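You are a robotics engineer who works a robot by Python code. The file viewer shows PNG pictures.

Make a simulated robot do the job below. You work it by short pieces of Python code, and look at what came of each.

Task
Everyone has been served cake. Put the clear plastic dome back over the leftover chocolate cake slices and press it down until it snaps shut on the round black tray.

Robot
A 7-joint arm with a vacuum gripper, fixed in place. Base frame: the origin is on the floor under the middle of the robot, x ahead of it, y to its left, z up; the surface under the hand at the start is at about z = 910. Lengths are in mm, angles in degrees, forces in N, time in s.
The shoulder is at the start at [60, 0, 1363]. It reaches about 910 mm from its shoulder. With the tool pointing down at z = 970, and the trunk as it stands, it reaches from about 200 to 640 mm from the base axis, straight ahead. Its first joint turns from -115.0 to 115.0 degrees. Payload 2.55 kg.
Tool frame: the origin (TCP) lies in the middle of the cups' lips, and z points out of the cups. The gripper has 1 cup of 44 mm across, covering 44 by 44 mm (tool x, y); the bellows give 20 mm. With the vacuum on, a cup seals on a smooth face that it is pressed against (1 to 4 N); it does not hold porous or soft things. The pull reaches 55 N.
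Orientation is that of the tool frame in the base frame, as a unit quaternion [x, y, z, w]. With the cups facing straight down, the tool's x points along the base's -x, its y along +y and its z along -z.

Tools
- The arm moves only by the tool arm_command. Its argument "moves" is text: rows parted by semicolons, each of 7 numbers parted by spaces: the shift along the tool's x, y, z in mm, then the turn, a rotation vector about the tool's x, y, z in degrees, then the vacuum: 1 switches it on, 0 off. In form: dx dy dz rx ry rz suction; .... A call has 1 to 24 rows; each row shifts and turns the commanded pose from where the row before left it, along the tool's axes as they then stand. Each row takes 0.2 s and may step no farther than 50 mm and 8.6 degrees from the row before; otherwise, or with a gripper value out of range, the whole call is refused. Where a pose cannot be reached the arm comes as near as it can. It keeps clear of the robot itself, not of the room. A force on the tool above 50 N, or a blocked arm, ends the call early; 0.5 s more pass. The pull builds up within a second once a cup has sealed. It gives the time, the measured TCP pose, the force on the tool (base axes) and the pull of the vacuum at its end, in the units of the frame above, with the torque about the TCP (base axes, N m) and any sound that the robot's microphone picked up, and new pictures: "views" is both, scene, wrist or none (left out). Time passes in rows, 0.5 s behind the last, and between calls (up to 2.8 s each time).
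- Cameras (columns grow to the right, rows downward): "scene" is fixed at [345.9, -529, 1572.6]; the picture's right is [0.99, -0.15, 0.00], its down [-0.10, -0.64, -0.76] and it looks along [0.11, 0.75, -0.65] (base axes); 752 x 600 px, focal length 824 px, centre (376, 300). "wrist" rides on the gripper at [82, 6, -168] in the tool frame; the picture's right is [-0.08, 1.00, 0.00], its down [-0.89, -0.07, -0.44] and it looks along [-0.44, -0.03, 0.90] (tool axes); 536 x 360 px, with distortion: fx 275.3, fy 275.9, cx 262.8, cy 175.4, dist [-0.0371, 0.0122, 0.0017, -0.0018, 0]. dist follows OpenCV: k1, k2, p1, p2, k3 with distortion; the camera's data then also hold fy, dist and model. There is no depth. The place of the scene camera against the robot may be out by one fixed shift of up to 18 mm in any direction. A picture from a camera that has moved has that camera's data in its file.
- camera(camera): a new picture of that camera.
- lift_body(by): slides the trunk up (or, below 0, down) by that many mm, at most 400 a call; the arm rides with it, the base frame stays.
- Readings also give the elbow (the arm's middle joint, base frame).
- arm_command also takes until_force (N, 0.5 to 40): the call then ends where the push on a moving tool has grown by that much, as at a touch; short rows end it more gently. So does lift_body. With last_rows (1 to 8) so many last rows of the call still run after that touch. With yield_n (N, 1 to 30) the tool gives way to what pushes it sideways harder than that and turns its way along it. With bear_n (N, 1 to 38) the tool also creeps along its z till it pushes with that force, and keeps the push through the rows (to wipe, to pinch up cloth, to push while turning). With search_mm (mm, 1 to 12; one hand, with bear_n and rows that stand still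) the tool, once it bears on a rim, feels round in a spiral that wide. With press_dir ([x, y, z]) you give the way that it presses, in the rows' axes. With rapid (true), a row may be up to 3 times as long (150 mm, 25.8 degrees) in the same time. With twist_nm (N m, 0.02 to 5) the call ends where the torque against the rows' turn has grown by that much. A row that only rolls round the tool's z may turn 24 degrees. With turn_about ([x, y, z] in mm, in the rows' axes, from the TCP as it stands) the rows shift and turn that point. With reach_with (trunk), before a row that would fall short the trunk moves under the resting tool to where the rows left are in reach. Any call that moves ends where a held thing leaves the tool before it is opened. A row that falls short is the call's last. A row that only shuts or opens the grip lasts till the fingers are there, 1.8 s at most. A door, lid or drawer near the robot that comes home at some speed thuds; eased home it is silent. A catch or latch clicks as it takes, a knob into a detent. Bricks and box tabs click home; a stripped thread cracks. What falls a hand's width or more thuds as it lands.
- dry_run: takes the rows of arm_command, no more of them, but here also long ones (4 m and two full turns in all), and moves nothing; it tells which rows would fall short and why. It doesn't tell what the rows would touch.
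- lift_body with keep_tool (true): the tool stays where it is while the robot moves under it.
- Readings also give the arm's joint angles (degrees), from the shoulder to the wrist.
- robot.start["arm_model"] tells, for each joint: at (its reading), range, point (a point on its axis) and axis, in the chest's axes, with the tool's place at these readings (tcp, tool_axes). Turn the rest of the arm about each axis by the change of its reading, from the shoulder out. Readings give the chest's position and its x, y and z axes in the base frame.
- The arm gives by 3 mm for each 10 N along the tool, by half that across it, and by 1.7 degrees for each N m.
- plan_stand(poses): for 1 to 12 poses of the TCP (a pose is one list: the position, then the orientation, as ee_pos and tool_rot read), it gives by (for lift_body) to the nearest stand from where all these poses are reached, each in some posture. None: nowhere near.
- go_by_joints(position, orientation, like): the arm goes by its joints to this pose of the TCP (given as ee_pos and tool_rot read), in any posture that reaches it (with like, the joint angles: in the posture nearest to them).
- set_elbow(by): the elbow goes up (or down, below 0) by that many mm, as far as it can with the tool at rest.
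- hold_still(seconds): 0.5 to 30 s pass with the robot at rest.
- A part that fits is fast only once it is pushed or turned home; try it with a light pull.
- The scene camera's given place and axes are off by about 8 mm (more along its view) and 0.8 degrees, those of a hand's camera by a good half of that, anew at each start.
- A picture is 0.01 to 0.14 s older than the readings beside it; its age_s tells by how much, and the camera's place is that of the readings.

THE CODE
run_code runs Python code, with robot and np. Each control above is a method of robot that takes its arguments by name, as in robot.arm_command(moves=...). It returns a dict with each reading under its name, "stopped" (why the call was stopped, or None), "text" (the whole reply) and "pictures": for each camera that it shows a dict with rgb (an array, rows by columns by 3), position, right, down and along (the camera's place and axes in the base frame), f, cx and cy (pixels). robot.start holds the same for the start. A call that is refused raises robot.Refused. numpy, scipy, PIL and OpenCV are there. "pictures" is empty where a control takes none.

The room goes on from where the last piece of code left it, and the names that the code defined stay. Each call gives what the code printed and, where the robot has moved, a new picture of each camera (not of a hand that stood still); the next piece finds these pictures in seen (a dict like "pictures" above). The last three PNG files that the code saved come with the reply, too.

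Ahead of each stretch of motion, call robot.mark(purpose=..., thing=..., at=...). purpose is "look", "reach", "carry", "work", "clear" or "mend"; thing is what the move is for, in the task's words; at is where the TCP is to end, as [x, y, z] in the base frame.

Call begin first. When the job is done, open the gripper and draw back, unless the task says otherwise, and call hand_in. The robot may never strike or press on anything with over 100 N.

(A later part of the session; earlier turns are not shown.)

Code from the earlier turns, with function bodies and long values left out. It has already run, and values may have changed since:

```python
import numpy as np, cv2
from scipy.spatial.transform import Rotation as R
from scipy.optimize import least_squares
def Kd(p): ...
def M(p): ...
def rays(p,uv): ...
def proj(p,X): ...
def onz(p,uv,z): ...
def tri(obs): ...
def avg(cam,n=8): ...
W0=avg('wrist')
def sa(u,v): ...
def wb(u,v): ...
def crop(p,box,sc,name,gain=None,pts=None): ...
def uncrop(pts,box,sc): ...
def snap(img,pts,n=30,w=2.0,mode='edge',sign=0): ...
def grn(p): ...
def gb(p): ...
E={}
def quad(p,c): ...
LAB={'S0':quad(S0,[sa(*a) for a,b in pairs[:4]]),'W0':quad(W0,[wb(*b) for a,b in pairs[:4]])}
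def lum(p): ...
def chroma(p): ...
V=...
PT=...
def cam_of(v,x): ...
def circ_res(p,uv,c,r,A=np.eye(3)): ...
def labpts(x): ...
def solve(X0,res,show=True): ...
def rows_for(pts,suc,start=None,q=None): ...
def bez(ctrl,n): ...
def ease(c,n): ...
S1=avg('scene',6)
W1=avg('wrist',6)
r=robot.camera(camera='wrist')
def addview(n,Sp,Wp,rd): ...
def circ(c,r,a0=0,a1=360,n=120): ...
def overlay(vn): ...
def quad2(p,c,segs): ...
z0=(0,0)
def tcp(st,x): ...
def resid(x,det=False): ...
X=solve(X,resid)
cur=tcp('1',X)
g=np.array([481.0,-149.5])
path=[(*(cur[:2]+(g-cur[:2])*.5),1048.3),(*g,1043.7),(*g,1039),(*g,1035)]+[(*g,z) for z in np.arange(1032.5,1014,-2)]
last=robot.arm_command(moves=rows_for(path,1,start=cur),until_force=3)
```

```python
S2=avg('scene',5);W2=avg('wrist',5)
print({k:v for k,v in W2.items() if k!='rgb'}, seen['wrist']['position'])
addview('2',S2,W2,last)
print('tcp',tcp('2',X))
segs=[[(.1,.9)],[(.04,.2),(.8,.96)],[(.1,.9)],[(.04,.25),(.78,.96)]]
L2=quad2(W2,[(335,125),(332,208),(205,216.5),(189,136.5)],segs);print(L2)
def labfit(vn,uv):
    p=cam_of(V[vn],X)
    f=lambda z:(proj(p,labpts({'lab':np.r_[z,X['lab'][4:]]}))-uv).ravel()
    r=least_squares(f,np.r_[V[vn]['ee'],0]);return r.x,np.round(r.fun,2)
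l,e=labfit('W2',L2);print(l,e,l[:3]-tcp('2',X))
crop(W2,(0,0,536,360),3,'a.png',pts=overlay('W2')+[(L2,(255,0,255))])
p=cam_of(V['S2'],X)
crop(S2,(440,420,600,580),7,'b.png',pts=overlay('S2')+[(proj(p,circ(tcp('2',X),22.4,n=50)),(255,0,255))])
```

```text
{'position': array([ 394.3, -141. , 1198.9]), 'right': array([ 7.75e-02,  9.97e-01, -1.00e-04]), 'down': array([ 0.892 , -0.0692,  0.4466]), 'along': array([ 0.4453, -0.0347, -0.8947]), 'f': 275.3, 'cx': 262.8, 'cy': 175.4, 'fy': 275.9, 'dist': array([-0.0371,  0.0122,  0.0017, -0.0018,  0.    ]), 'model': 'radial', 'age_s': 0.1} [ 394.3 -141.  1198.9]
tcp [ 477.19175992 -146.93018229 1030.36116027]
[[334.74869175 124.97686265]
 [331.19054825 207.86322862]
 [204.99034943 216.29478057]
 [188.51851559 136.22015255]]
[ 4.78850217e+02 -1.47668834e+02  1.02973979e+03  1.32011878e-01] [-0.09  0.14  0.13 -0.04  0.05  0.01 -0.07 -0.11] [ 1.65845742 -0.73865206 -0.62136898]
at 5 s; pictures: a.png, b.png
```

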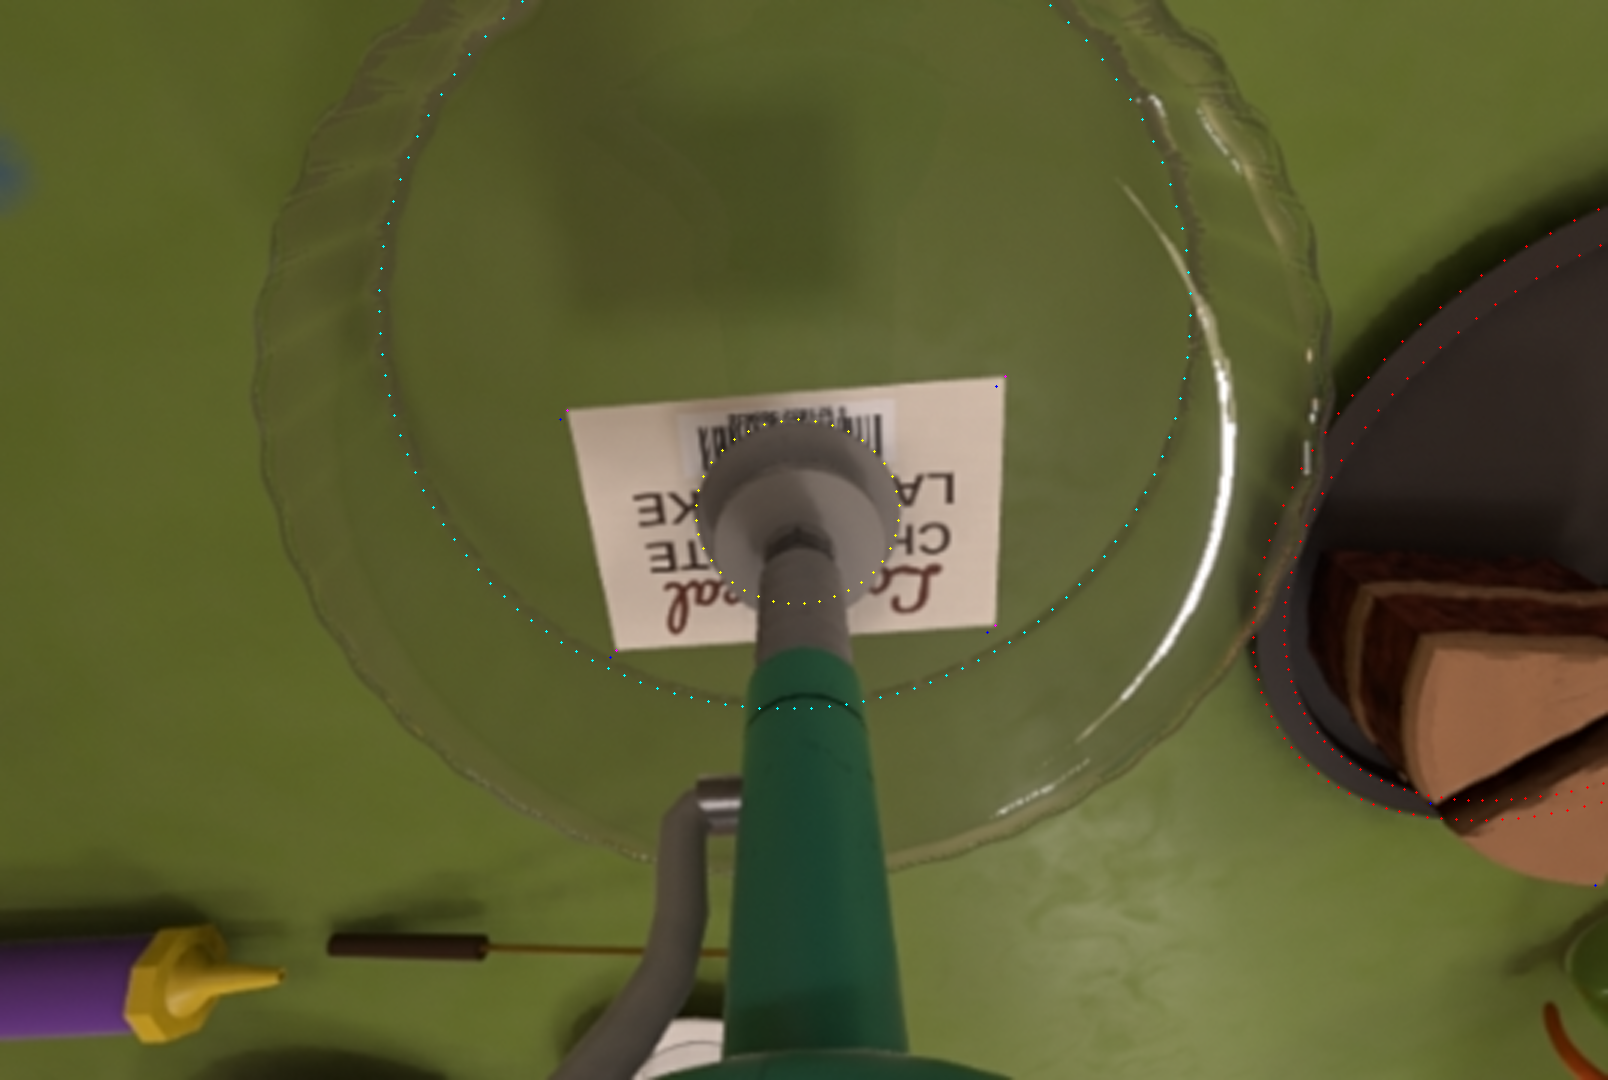

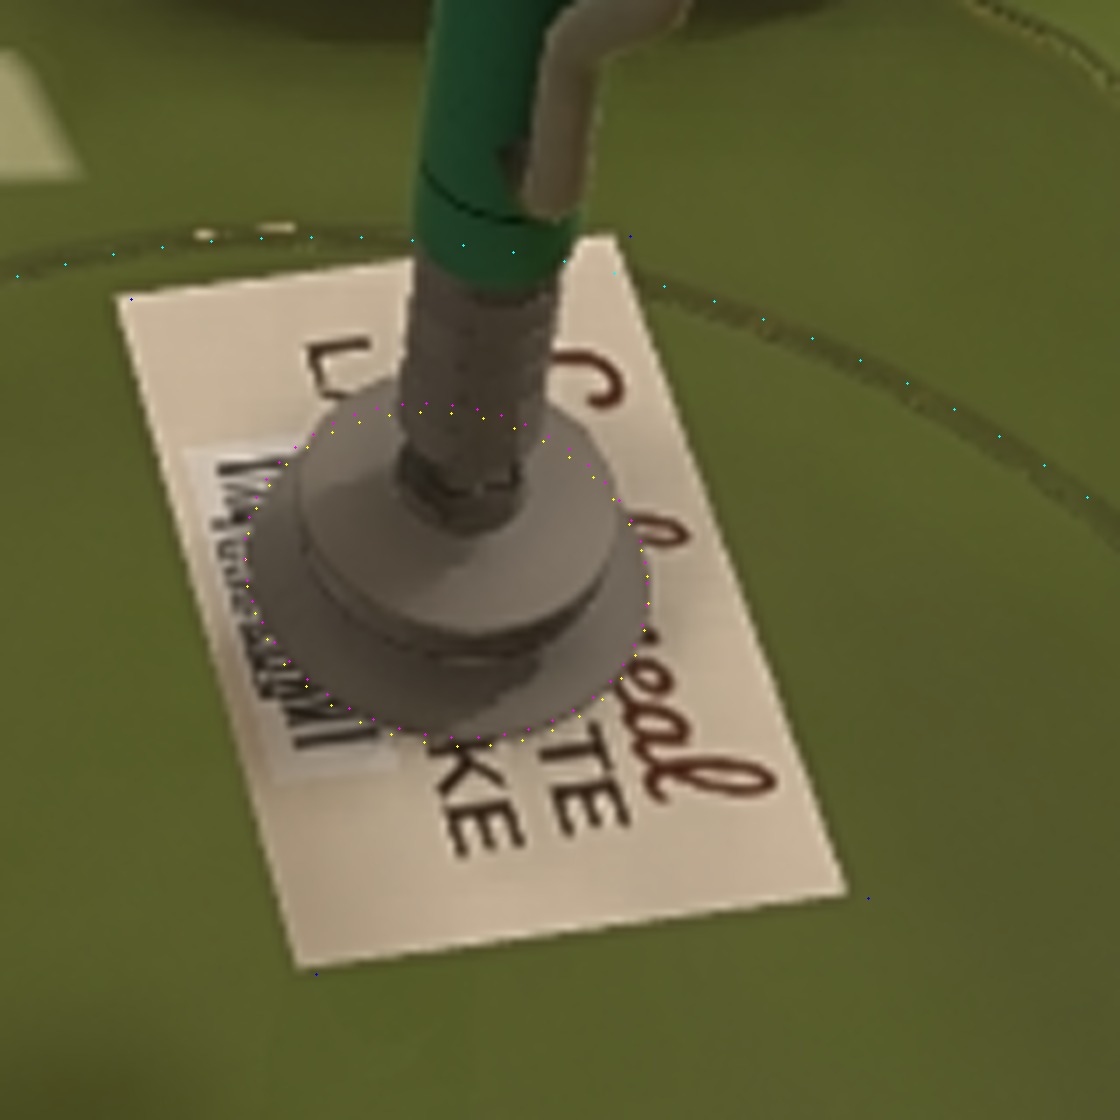

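```python
cur=np.array([479.5,-148.5,1029.5]); T=np.array([565.,161.3])
d=(T-cur[:2]);dn=d/np.linalg.norm(d)
def bz(ctrl):
    from math import comb
    ctrl=np.array(ctrl,float);k=len(ctrl)-1;t=np.linspace(0,1,200)
    return sum(comb(k,i)*((1-t)**(k-i)*t**i)[:,None]*ctrl[i] for i in range(k+1))
A_=np.r_[cur[:2]+dn*80,1140]
c=np.r_[bz([cur,np.r_[cur[:2],1110],np.r_[cur[:2],1140],A_]),bz([A_,np.r_[T-dn*30,1140],np.r_[T,1140],np.r_[T,1114]])[1:]]
path=ease(c,18);print(np.round(path))
robot.mark(purpose='carry',thing='clear plastic dome',at=[565,161.3,1036])
last=robot.arm_command(moves=rows_for(path,1,start=cur));print(last['text'])
```

```text
[[ 480. -148. 1033.]
 [ 480. -148. 1042.]
 [ 480. -148. 1057.]
 [ 480. -147. 1078.]
 [ 481. -143. 1104.]
 [ 485. -128. 1128.]
 [ 493.  -98. 1138.]
 [ 503.  -64. 1140.]
 [ 512.  -29. 1140.]
 [ 522.    6. 1140.]
 [ 531.   40. 1140.]
 [ 540.   71. 1139.]
 [ 548.  100. 1138.]
 [ 555.  125. 1136.]
 [ 560.  145. 1133.]
 [ 564.  158. 1126.]
 [ 565.  161. 1117.]
 [ 565.  161. 1114.]]
clock: 9.4
ee_pos: [565.1, 160.3, 1115.0]
tool_rot: [0.0, 1.0, 0.001, 0.001]
contact_force: [-0.6, -0.1, 0.3]
torque: [0.02, 0.01, 0.0]
pull: 55.1
joint angles: [-17.4, 48.9, -1.7, 79.6, 0.3, 53.3, 17.2]
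elbow: [304.1, 75.6, 1547.3]
joints allow a turn about the tool's z of: [150.0, -190.0]
trunk travel left (down, up): [-915.0, 75.0]
chest position: [-3.9, -0.4, 1361.7]
chest axes: [[1.0, 0.0, 0.0026], [0.0, 1.0, -0.0006], [-0.0026, 0.0006, 1.0]]
at 9 s; pictures: scene, wrist
```

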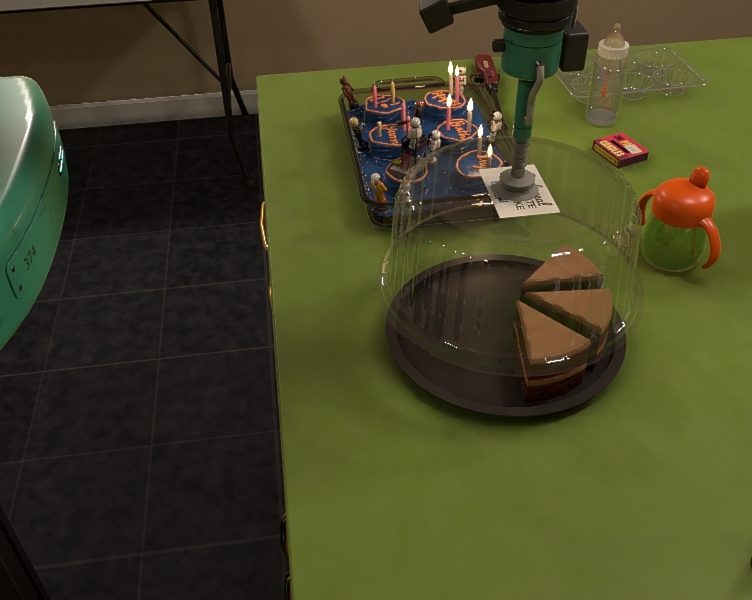

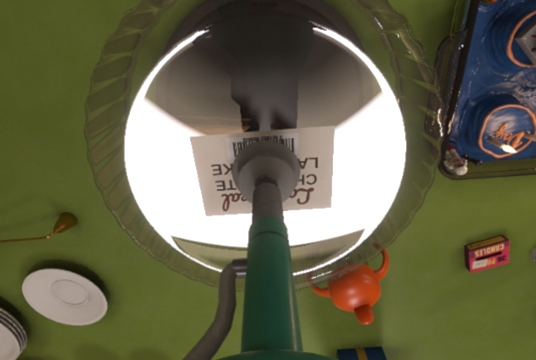

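```python
S3=avg('scene',8);W3=avg('wrist',5)
addview('3',S3,W3,last)
print('tcp',tcp('3',X))
p=cam_of(V['S3'],X);t3=tcp('3',X)
dc=t3+[1.7,-0.8,-0.6]
lp=labpts({'lab':np.r_[dc,0.1,X['lab'][4:]]})
crop(S3,(365,120,665,430),5,'a.png',pts=overlay('S3')[:2]+[(proj(p,circ(t3,22.4,n=30)),(255,0,255)),(proj(p,lp),(0,0,255)),(proj(p,circ(dc-[0,0,115.7],145.5)),(0,255,255))])
crop(S3,(470,140,570,230),10,'b.png',pts=[(proj(p,circ(t3,22.4,n=30)),(255,0,255)),(proj(p,lp),(0,0,255))])
crop(W3,(0,0,536,360),3,'c.png',pts=overlay('W3')[:2]+[(proj(cam_of(V['W3'],X),lp),(0,0,255))])
```

```text
tcp [ 565.18031337  159.70886651 1114.55459384]
at 9 s; pictures: a.png, b.png, c.png
```

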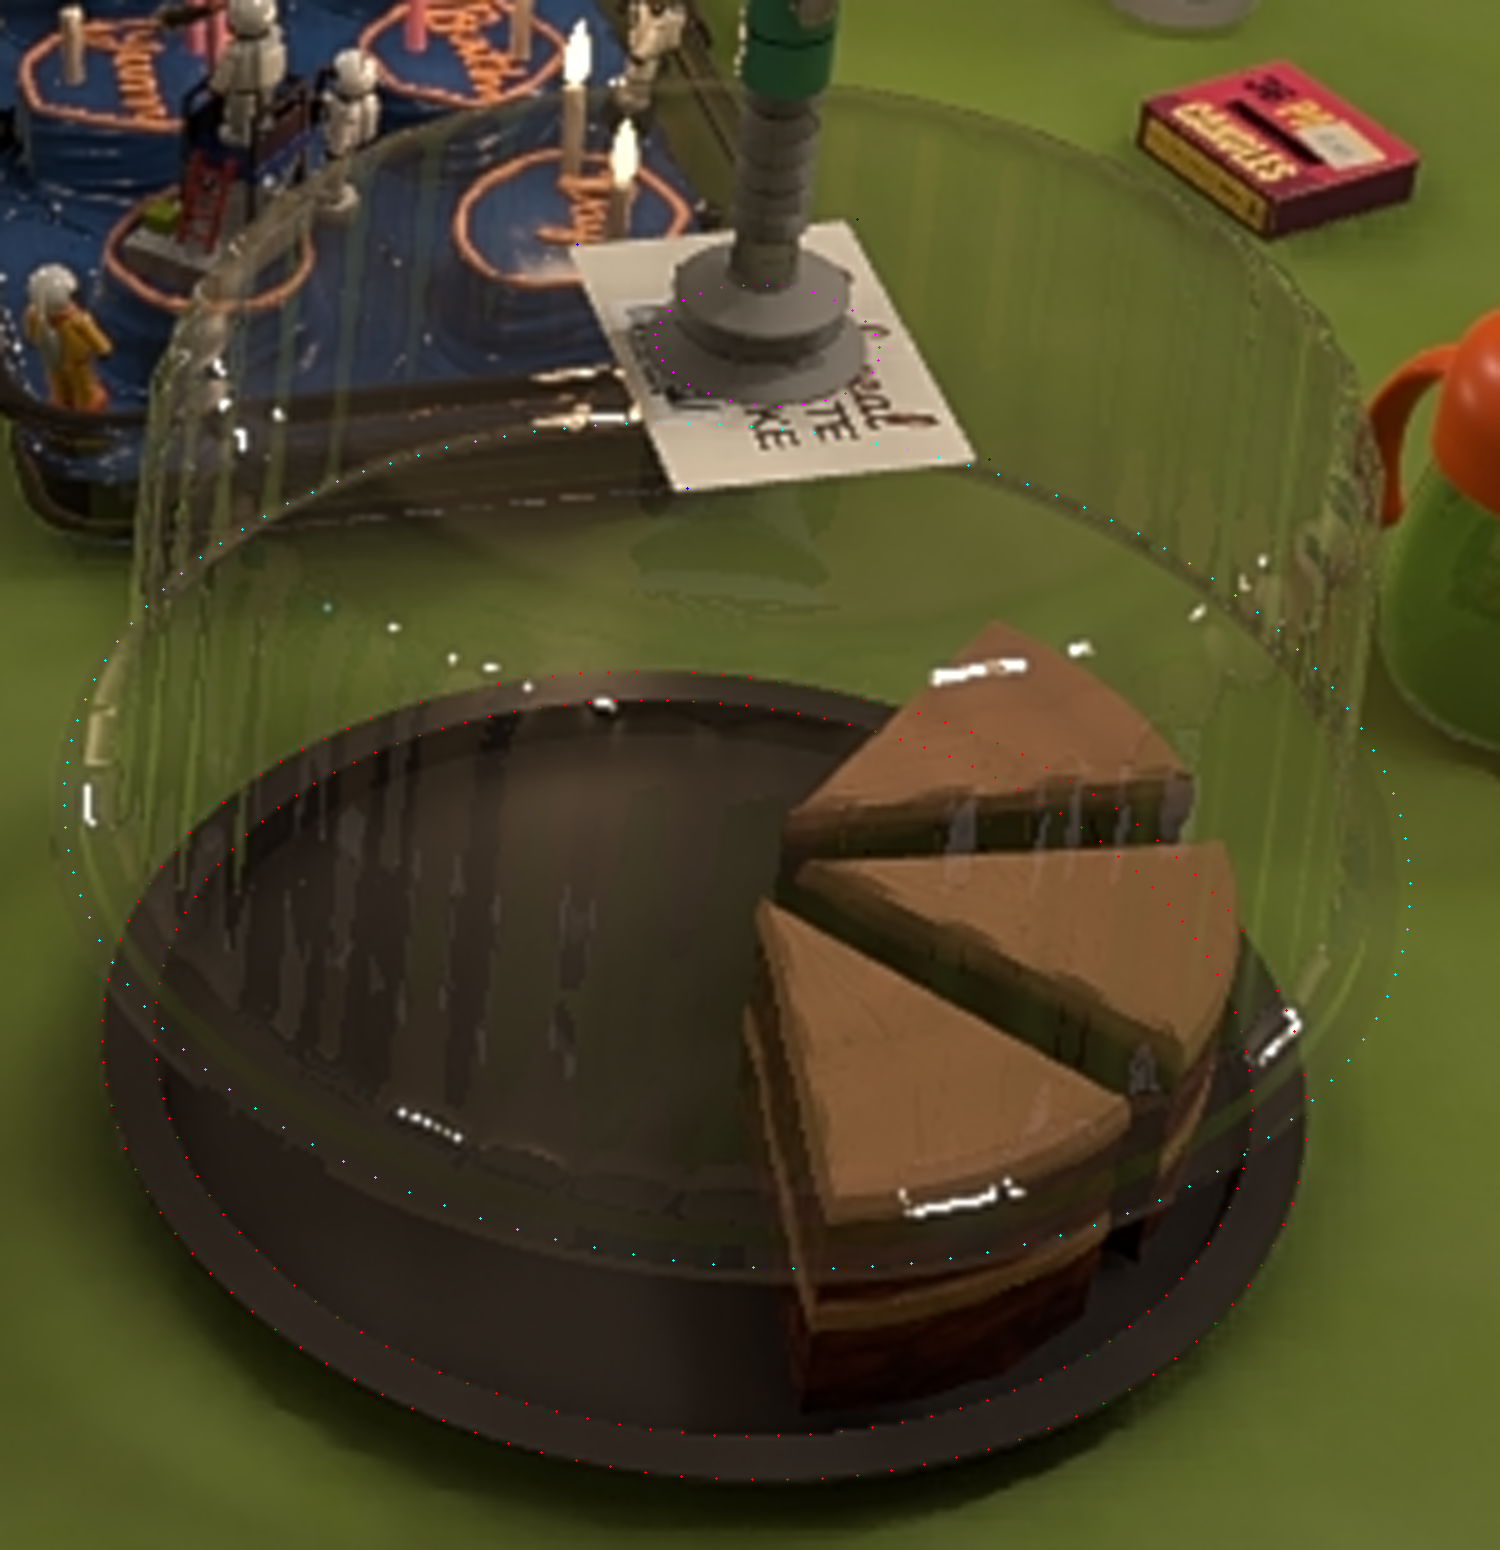

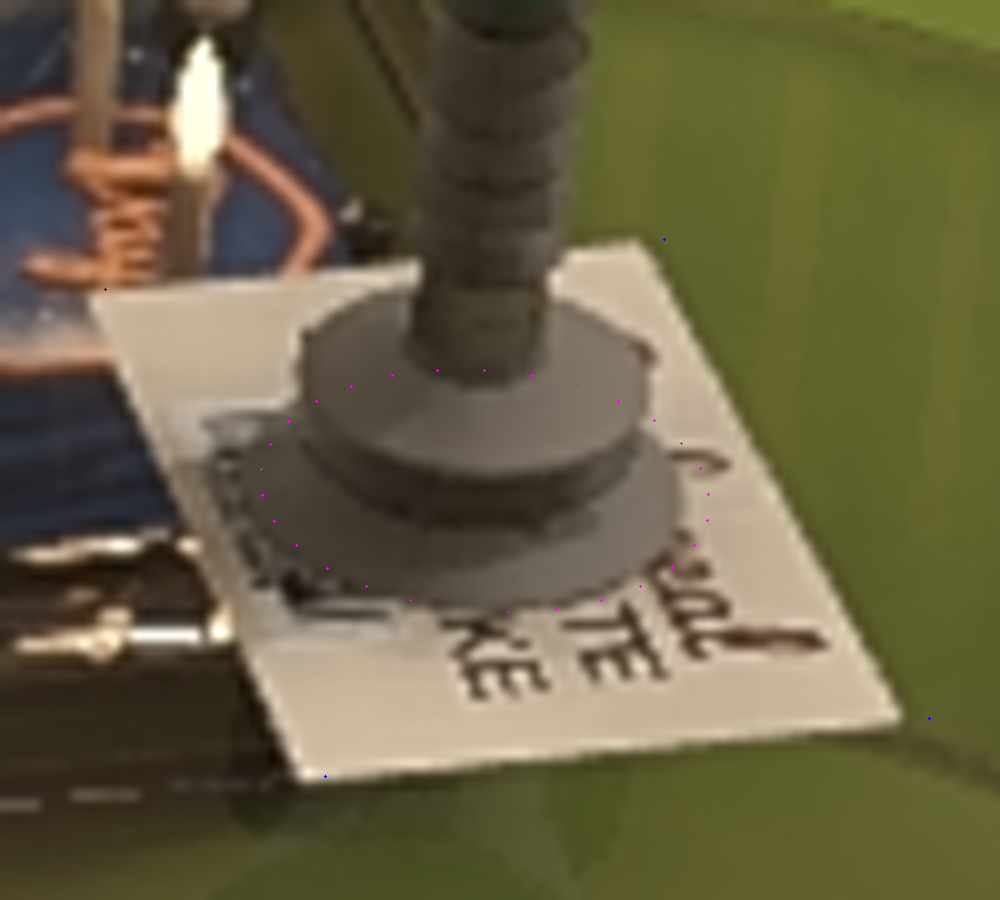

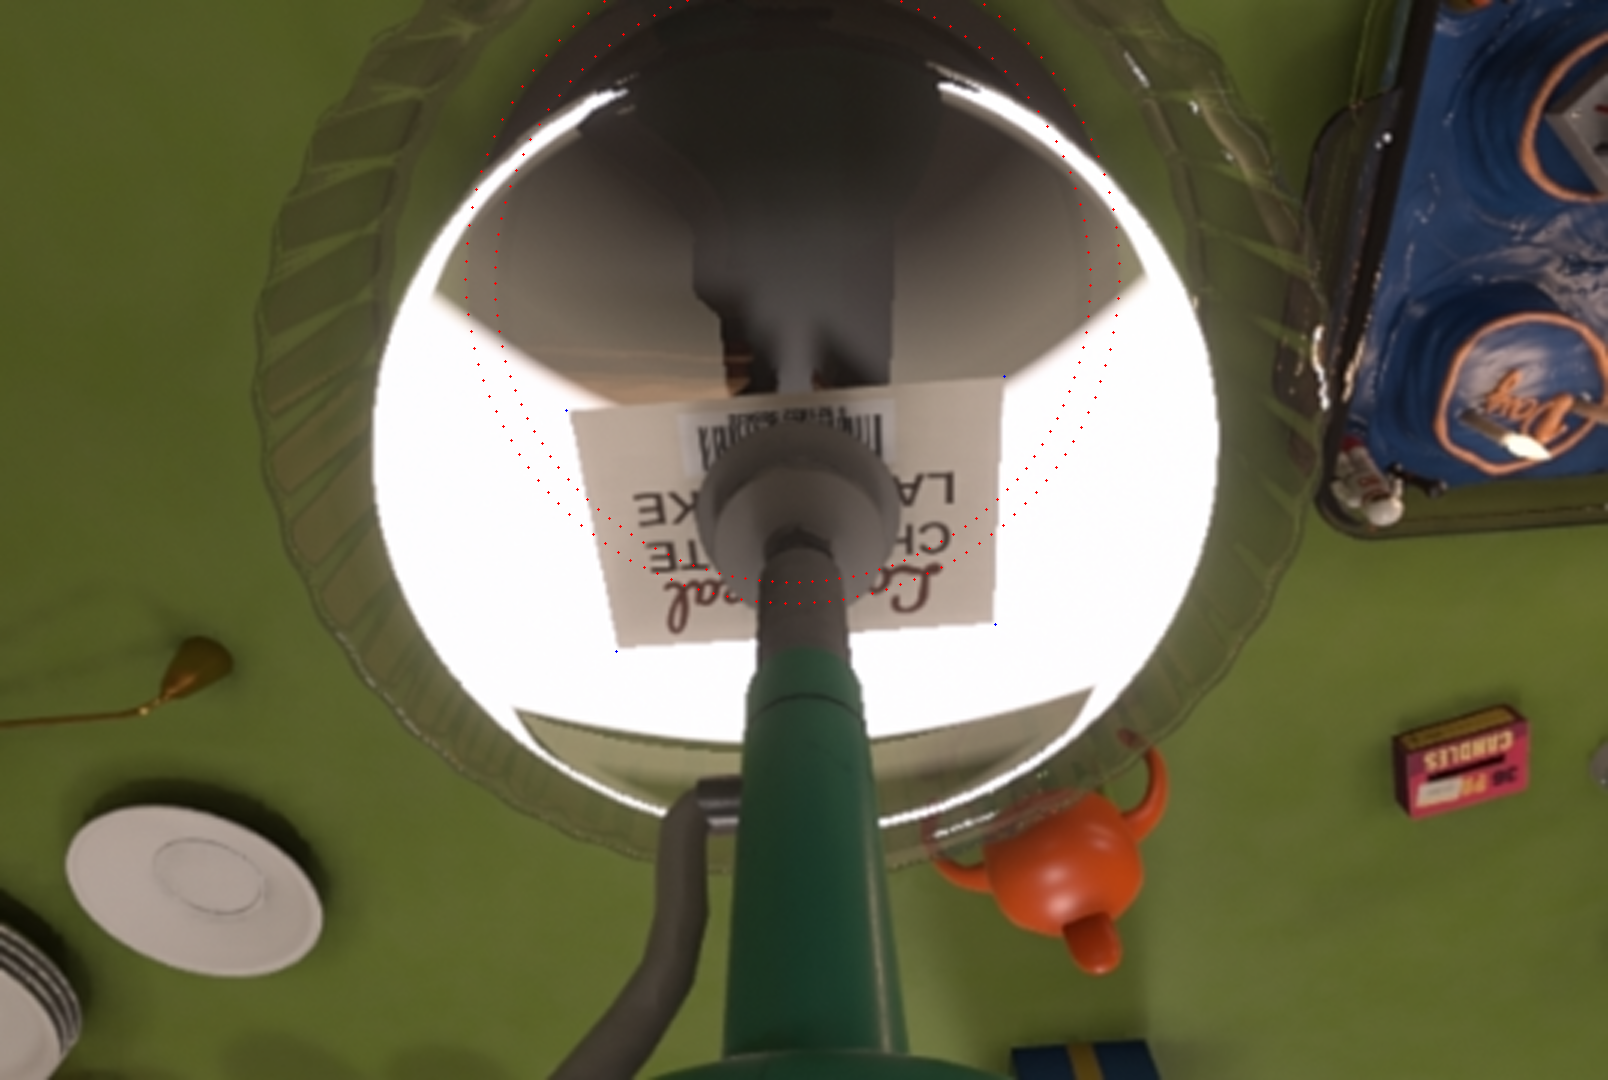

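```python
HL={}
HL['W2']=L2
HL['S2']=quad2(S2,uncrop([(114,296),(612,233),(850,893),(297,969)],(440,420),7),[[(.05,.5)],[(.05,.4),(.65,.95)],[(.1,.9)],[(.1,.9)]])
HL['S3']=quad2(S3,uncrop([(86,293),(640,241),(905,720),(301,783)],(470,140),10),[[(.1,.3),(.42,.55),(.88,.96)],[(.1,.9)],[(.1,.9)],[(.05,.22),(.55,.8)]])
def edge_from_model(vn,c,r,a0,a1,n=20,w=2.5,img=None):
    q=proj(cam_of(V[vn],X),circ(c,r,a0,a1,8)); return snap(V[vn]['p']['rgb'] if img is None else img,q,n,w)
E['W3','tray_o']=np.r_[snap(gb(W3),uncrop([(600,8),(555,55),(515,115),(495,155)],z0,3),15,2.5),snap(gb(W3),uncrop([(990,8),(1035,52),(1072,105),(1095,150)],z0,3),15,2.5)]
E['W2','tray_o']=np.r_[snap(W2['rgb'],uncrop([(1595,213),(1500,250),(1420,325),(1350,402)],z0,3),20,3),snap(W2['rgb'],uncrop([(1260,680),(1290,742),(1345,792),(1420,817)],z0,3),15,2)]
E['W2','tray_o']=np.r_[edge_from_model('W2',X['tray'][:3],X['tray'][3],195,245),snap(W2['rgb'],uncrop([(1260,680),(1290,742),(1345,792),(1420,817)],z0,3),15,2)]
E['W2','tray_o']=E['W2','tray_o'][E['W2','tray_o'][:,0]<531]
E['S3','tray_o']=edge_from_model('S3',X['tray'][:3],X['tray'][3],205,290,25,1.5)
E['S3','held_o']=np.r_[snap(S3['rgb'],uncrop([(120,1000),(220,1098),(350,1183),(500,1243),(650,1275),(770,1283)],(365,120),5),30,1.5),snap(S3['rgb'],uncrop([(110,645),(70,715),(50,800),(60,890),(90,955)],(365,120),5),15,1.5),snap(S3['rgb'],uncrop([(1372,745),(1400,850),(1395,950),(1355,1050),(1320,1095)],(365,120),5),15,1.5)]
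PT['b1']={'S0':uncrop([(535,248)],(560,110),6)[0],'W3':uncrop([(1412,818)],z0,3)[0]}
PT['b2']={'S0':uncrop([(370,132)],(560,110),6)[0],'W3':uncrop([(1529,789)],z0,3)[0]}
for k in('b1','b2'):X[k]=tri([(cam_of(V[vn],X),uv) for vn,uv in PT[k].items()])[0]
E['W0','plate']=snap(W0['rgb'],uncrop([(560,1050),(510,1022),(488,980),(515,940),(580,925),(635,935)],z0,3),25,1.5)
E['W3','plate']=snap(W3['rgb'],uncrop([(66,865),(90,820),(160,805),(245,825),(305,870),(322,920),(290,965),(230,976),(150,958),(88,912)],z0,3),40,1.5)
X['plate']=np.r_[onz(cam_of(V['W3'],X),uncrop([(195,890)],z0,3),930)[0],75]
X['h']=np.array([1.7,-.8,-.6,0.1]);X['ho']=np.array([116.,146.])
resid0=resid
def toolR(st): return M(V['W'+st]['p'])@M(W2).T
def resid2(x,det=False):
    global E
    Eall=E;E={k:v for k,v in Eall.items() if k[1] not in('held_o','plate')}
    try:o=resid0(x,True)
    finally:E=Eall
    for vn,uv in HL.items():
        st=V[vn]['st'];lp=tcp(st,x)+labpts({'lab':np.r_[x['h'],x['lab'][4:]]})@toolR(st).T
        o[vn,'hl']=(proj(cam_of(V[vn],x),lp)-uv).ravel()/0.25
    for (vn,f),uv in E.items():
        st=V[vn]['st']
        if f=='plate': o[vn,f]=circ_res(cam_of(V[vn],x),uv,x['plate'][:3],x['plate'][3])/0.8
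        if f=='held_o': o[vn,f]=circ_res(cam_of(V[vn],x),uv,tcp(st,x)+toolR(st)@(x['h'][:3]-[0,0,x['ho'][0]]),x['ho'][1],toolR(st))/1.2
    o['c']=np.r_[(x['lab'][:2]-x['dome'][:2])/0.3]
    return o if det else np.concatenate(list(o.values()))
X=solve(X,resid2)
t3=tcp('3',X);print(t3,'dome rim centre',t3+toolR('3')@(X['h'][:3]-[0,0,X['ho'][0]]),'tray',X['tray'], R.from_matrix(toolR('3')).as_rotvec(degrees=True))
```

```text
st [-13.48   9.13  -1.51] +- [1.08 0.99 1.17]
sr [0.28 1.03 0.29] +- [0.06 0.06 0.09]
wt [-1.74 -0.07  7.5 ] +- [0.58 0.59 0.72]
wr [-0.29  0.16  0.25] +- [0.07 0.08 0.09]
et0 [0.95 0.4  0.63] +- [0.35 0.33 0.35]
er0 [ 0.05 -0.01  0.01] +- [0.05 0.05 0.05]
cupr [22.44] +- [0.07]
tray [568.48 160.77 925.9  137.61 125.54] +- [0.65 0.68 0.72 0.23 0.23]
dome [ 480.87 -149.36  913.84  145.52  924.68  134.11] +- [0.59 0.58 1.43 0.38 1.48 0.8 ]
lab [ 4.80810e+02 -1.49230e+02  1.02928e+03 -1.80000e-01  6.01900e+01
  9.02000e+01] +- [0.53 0.52 0.6  0.11 0.14 0.19]
c1 [655.56 230.93 982.34] +- [2.   2.85 2.65]
c2 [680.41 144.58 981.63] +- [1.76 2.04 1.92]
c3 [631.    67.61 981.64] +- [1.47 1.66 1.92]
c4 [574.38 143.61 980.46] +- [1.52 2.22 2.47]
et1 [-0.41  0.01 -0.3 ] +- [0.32 0.3  0.34]
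er1 [0.   0.05 0.01] +- [0.05 0.06 0.05]
m [  0.65  -1.07 188.14] +- [0.53 0.54 0.56]
et2 [ 0.13 -0.53 -0.29] +- [0.31 0.37 0.38]
er2 [-0.01 -0.01 -0.03] +- [0.05 0.06 0.05]
et3 [-0.3   0.02  0.03] +- [0.41 0.36 0.33]
er3 [-0.02 -0.03  0.01] +- [0.05 0.05 0.06]
b1 [885.58 505.93 926.11] +- [3.33 4.32 3.42]
b2 [866.47 568.72 927.23] +- [3.73 5.4  3.93]
plate [ 878.66 -230.17  931.73   74.91] +- [2.15 1.5  1.8  0.35]
h [ 1.71 -0.76 -0.89 -0.18] +- [0.17 0.12 0.34 0.11]
ho [118.33 146.28] +- [0.49 0.34]
{'pr': 1.09, 'pe': 0.81, 'ee': 0.57, ('S0', 'cup'): 0.37, ('W0', 'cup'): 0.55, ('W0', 'tray_o'): 0.2, ('W0', 'tray_i'): 0.21, ('S0', 'tray_o'): 0.32, ('S0', 'tray_i'): 0.14, ('W0', 'dome_o'): 0.18, ('W0', 'dome_l'): 0.16, ('S0', 'dome_l'): 0.34, ('S0', 'dome_o'): 0.38, ('W1', 'cup'): 0.68, ('S1', 'cup'): 0.57, ('W1', 'tray_o'): 0.27, ('W1', 'dome_l'): 0.27, ('W3', 'tray_o'): 0.14, ('W2', 'tray_o'): 0.88, ('S3', 'tray_o'): 0.25, ('S0', 'lab'): 0.23, ('W0', 'lab'): 0.5, ('W1', 'lab'): 0.3, ('S0', 'c1'): 0.02, ('W0', 'c1'): 0.02, ('S0', 'c2'): 0.34, ('W0', 'c2'): 0.29, ('W1', 'c2'): 0.4, ('S0', 'c3'): 0.03, ('W0', 'c3'): 0.72, ('W1', 'c3'): 0.5, ('S0', 'c4'): 0.26, ('W0', 'c4'): 0.33, ('S0', 'b1'): 0.21, ('W3', 'b1'): 0.22, ('S0', 'b2'): 0.19, ('W3', 'b2'): 0.19, ('W2', 'hl'): 0.39, ('S2', 'hl'): 0.18, ('S3', 'hl'): 0.54, ('S3', 'held_o'): 0.64, ('W0', 'plate'): 0.13, ('W3', 'plate'): 0.11, 'c': 0.35}
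[ 564.87210255  159.86159918 1114.31661503] dome rim centre [566.29433074 159.3114234  995.0925719 ] tray [568.47660655 160.7721851  925.90351449 137.61289709 125.54057594] [ 0.10246466  0.13587375 -0.11263034]
at 9 s; pictures: none, as the robot has not moved
```

```python
cur=t3.copy();g=cur[:2]+[2.2,1.5]
path=bez([cur,np.r_[g,1100],np.r_[g,1051]],7)
robot.mark(purpose='carry',thing='clear plastic dome',at=[567,161.4,1040])
last=robot.arm_command(moves=rows_for(path,1,start=cur));print(last['text'])
S4=avg('scene',8);W4=avg('wrist',5)
addview('4',S4,W4,last)
t4=tcp('4',X);rc=t4+toolR('4')@(X['h'][:3]-[0,0,X['ho'][0]]);print(t4,rc)
def heldov(vn):
    st=V[vn]['st'];p=cam_of(V[vn],X);t=tcp(st,X)
    lp=t+labpts({'lab':np.r_[X['h'],X['lab'][4:]]})@toolR(st).T
    rc=t+toolR(st)@(X['h'][:3]-[0,0,X['ho'][0]])
    return overlay(vn)[:1]+[(proj(p,lp),(0,0,255)),(proj(p,circ(rc,X['ho'][1])),(0,255,255))]
crop(S4,(365,170,665,440),5,'a.png',pts=heldov('S4'))
crop(W4,(0,0,536,360),3,'b.png',pts=heldov('W4'))
```

```text
clock: 11.3
ee_pos: [566.7, 160.6, 1050.8]
tool_rot: [0.0, 1.0, 0.001, 0.001]
contact_force: [0.6, -0.4, 0.0]
torque: [-0.02, 0.0, -0.02]
pull: 54.9
joint angles: [-17.5, 54.9, 0.8, 77.1, 0.3, 47.2, 17.3]
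elbow: [324.5, 85.1, 1511.5]
joints allow a turn about the tool's z of: [150.0, -190.0]
trunk travel left (down, up): [-915.0, 75.0]
chest position: [-4.0, -0.4, 1361.7]
chest axes: [[1.0, 0.0, 0.0026], [0.0, 1.0, -0.0006], [-0.0026, 0.0006, 1.0]]
[ 565.73754971  161.90791858 1050.35939393] [567.27791092 161.44391539 931.13645203]
at 11 s; pictures: scene, wrist, a.png, b.png
```

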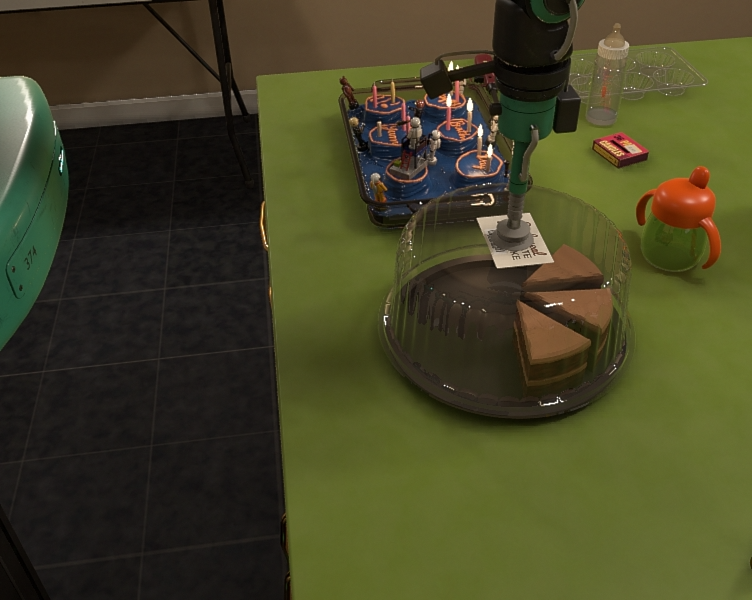

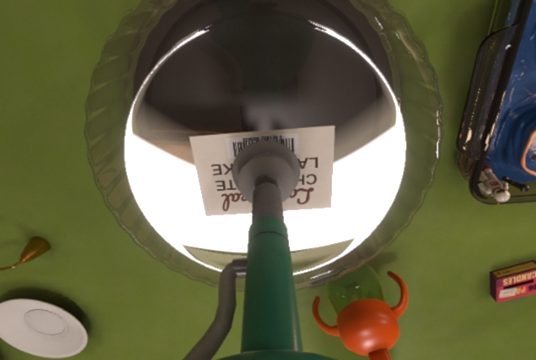

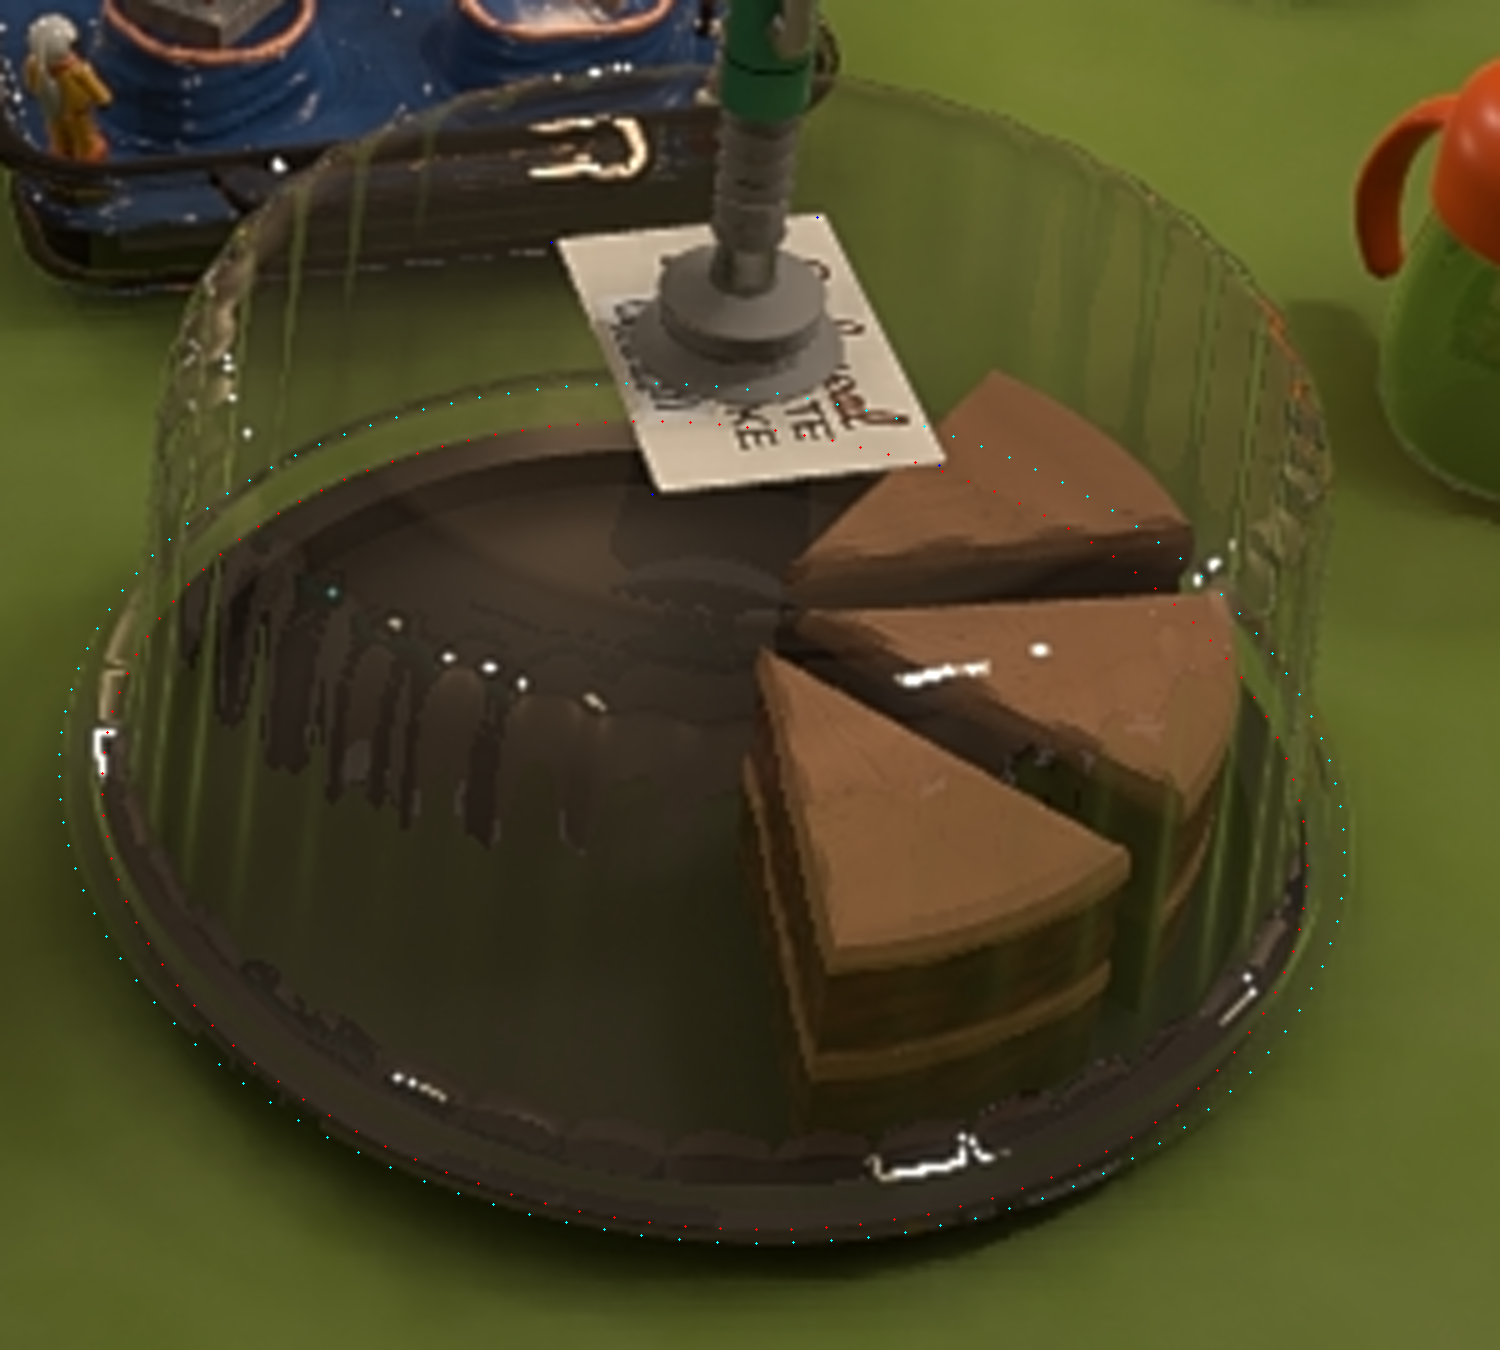

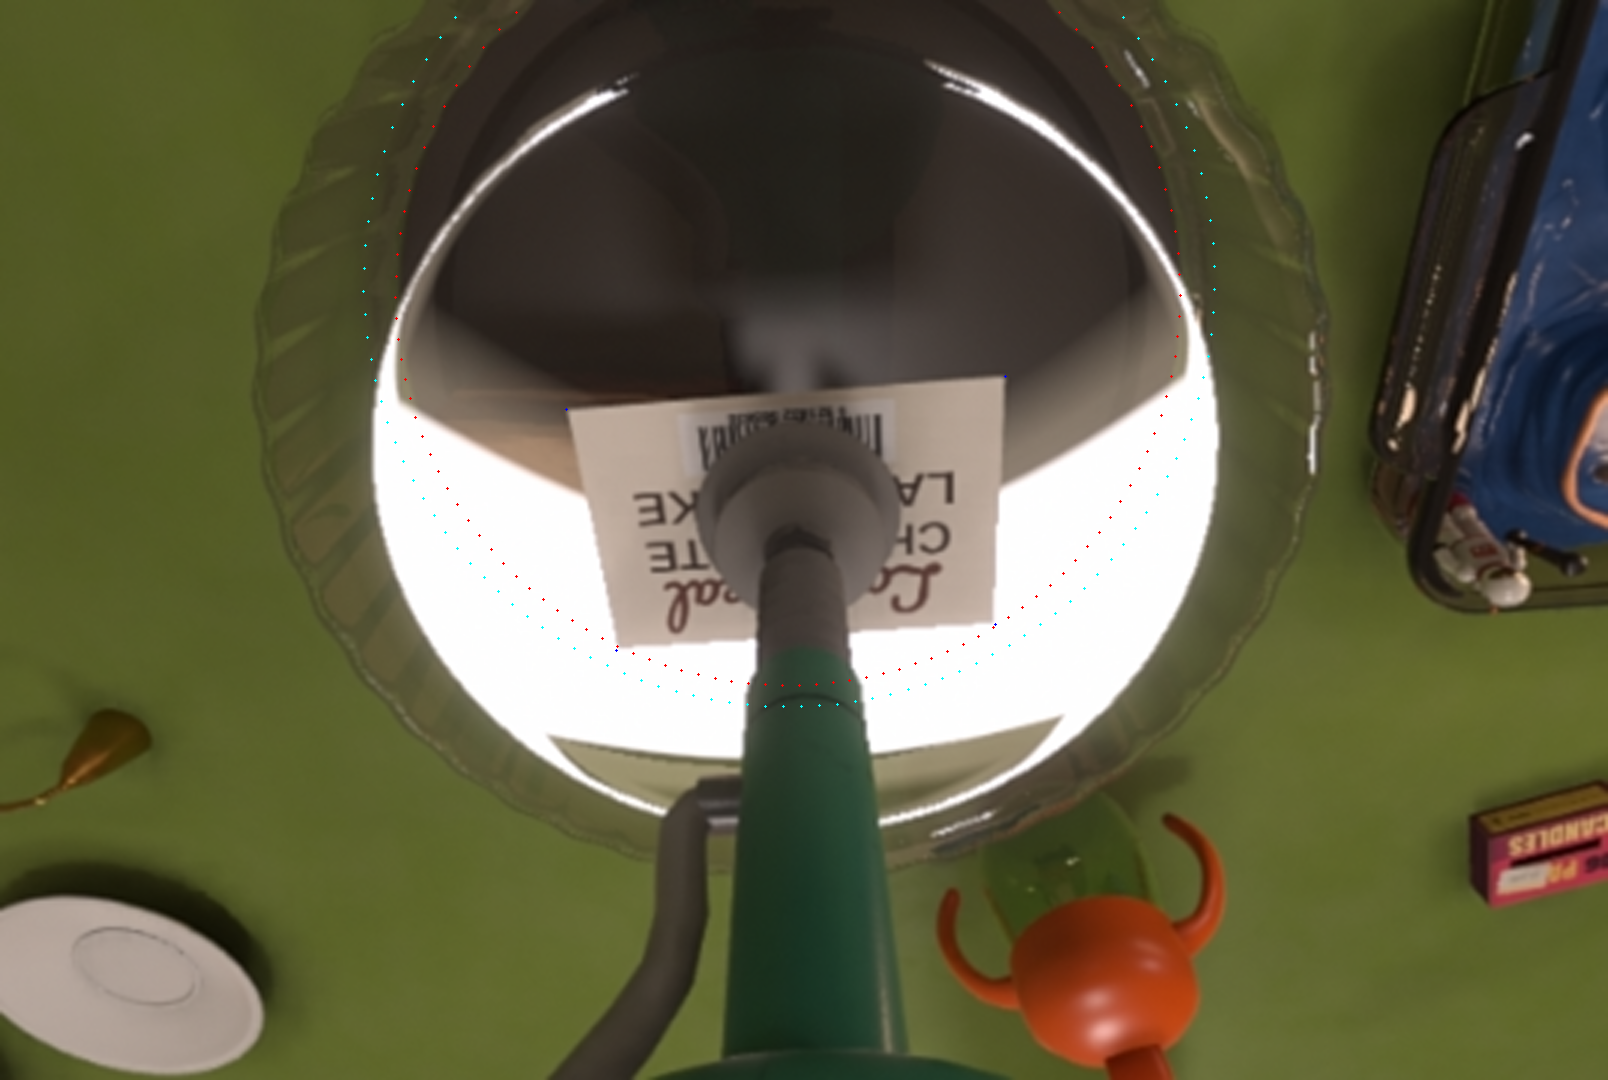

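```python
cur=t4.copy()
path=[(cur[0],cur[1]-0.4,cur[2]-2*i) for i in range(1,15)]
robot.mark(purpose='carry',thing='clear plastic dome',at=[567,161,1040])
last=robot.arm_command(moves=rows_for(path,1,start=cur),until_force=5);print(last['text'])
S5=avg('scene',5);W5=avg('wrist',3)
addview('5',S5,W5,last)
t5=tcp('5',X);print(t5)
crop(S5,(365,170,665,440),5,'a.png',pts=heldov('S5'))
```

```text
clock: 13.8
ee_pos: [566.7, 160.0, 1037.1]
tool_rot: [0.0, 1.0, 0.001, 0.001]
contact_force: [0.4, 0.2, -0.3]
torque: [-0.01, -0.05, 0.03]
pull: 55.5
joint angles: [-17.4, 56.4, 1.4, 76.4, 0.3, 45.9, 17.1]
elbow: [326.6, 84.5, 1502.9]
joints allow a turn about the tool's z of: [150.0, -190.0]
trunk travel left (down, up): [-915.0, 75.0]
chest position: [-3.9, -0.2, 1361.6]
chest axes: [[1.0, 0.0, 0.0026], [0.0, 1.0, -0.0007], [-0.0026, 0.0007, 1.0]]
stopped in row 10: the force on the tool changed by as much as was asked; the commanded pose now lies on the row's line, as far along as the tool got
[ 565.42270801  161.83908377 1038.79905562]
at 14 s; pictures: scene, wrist, a.png
```

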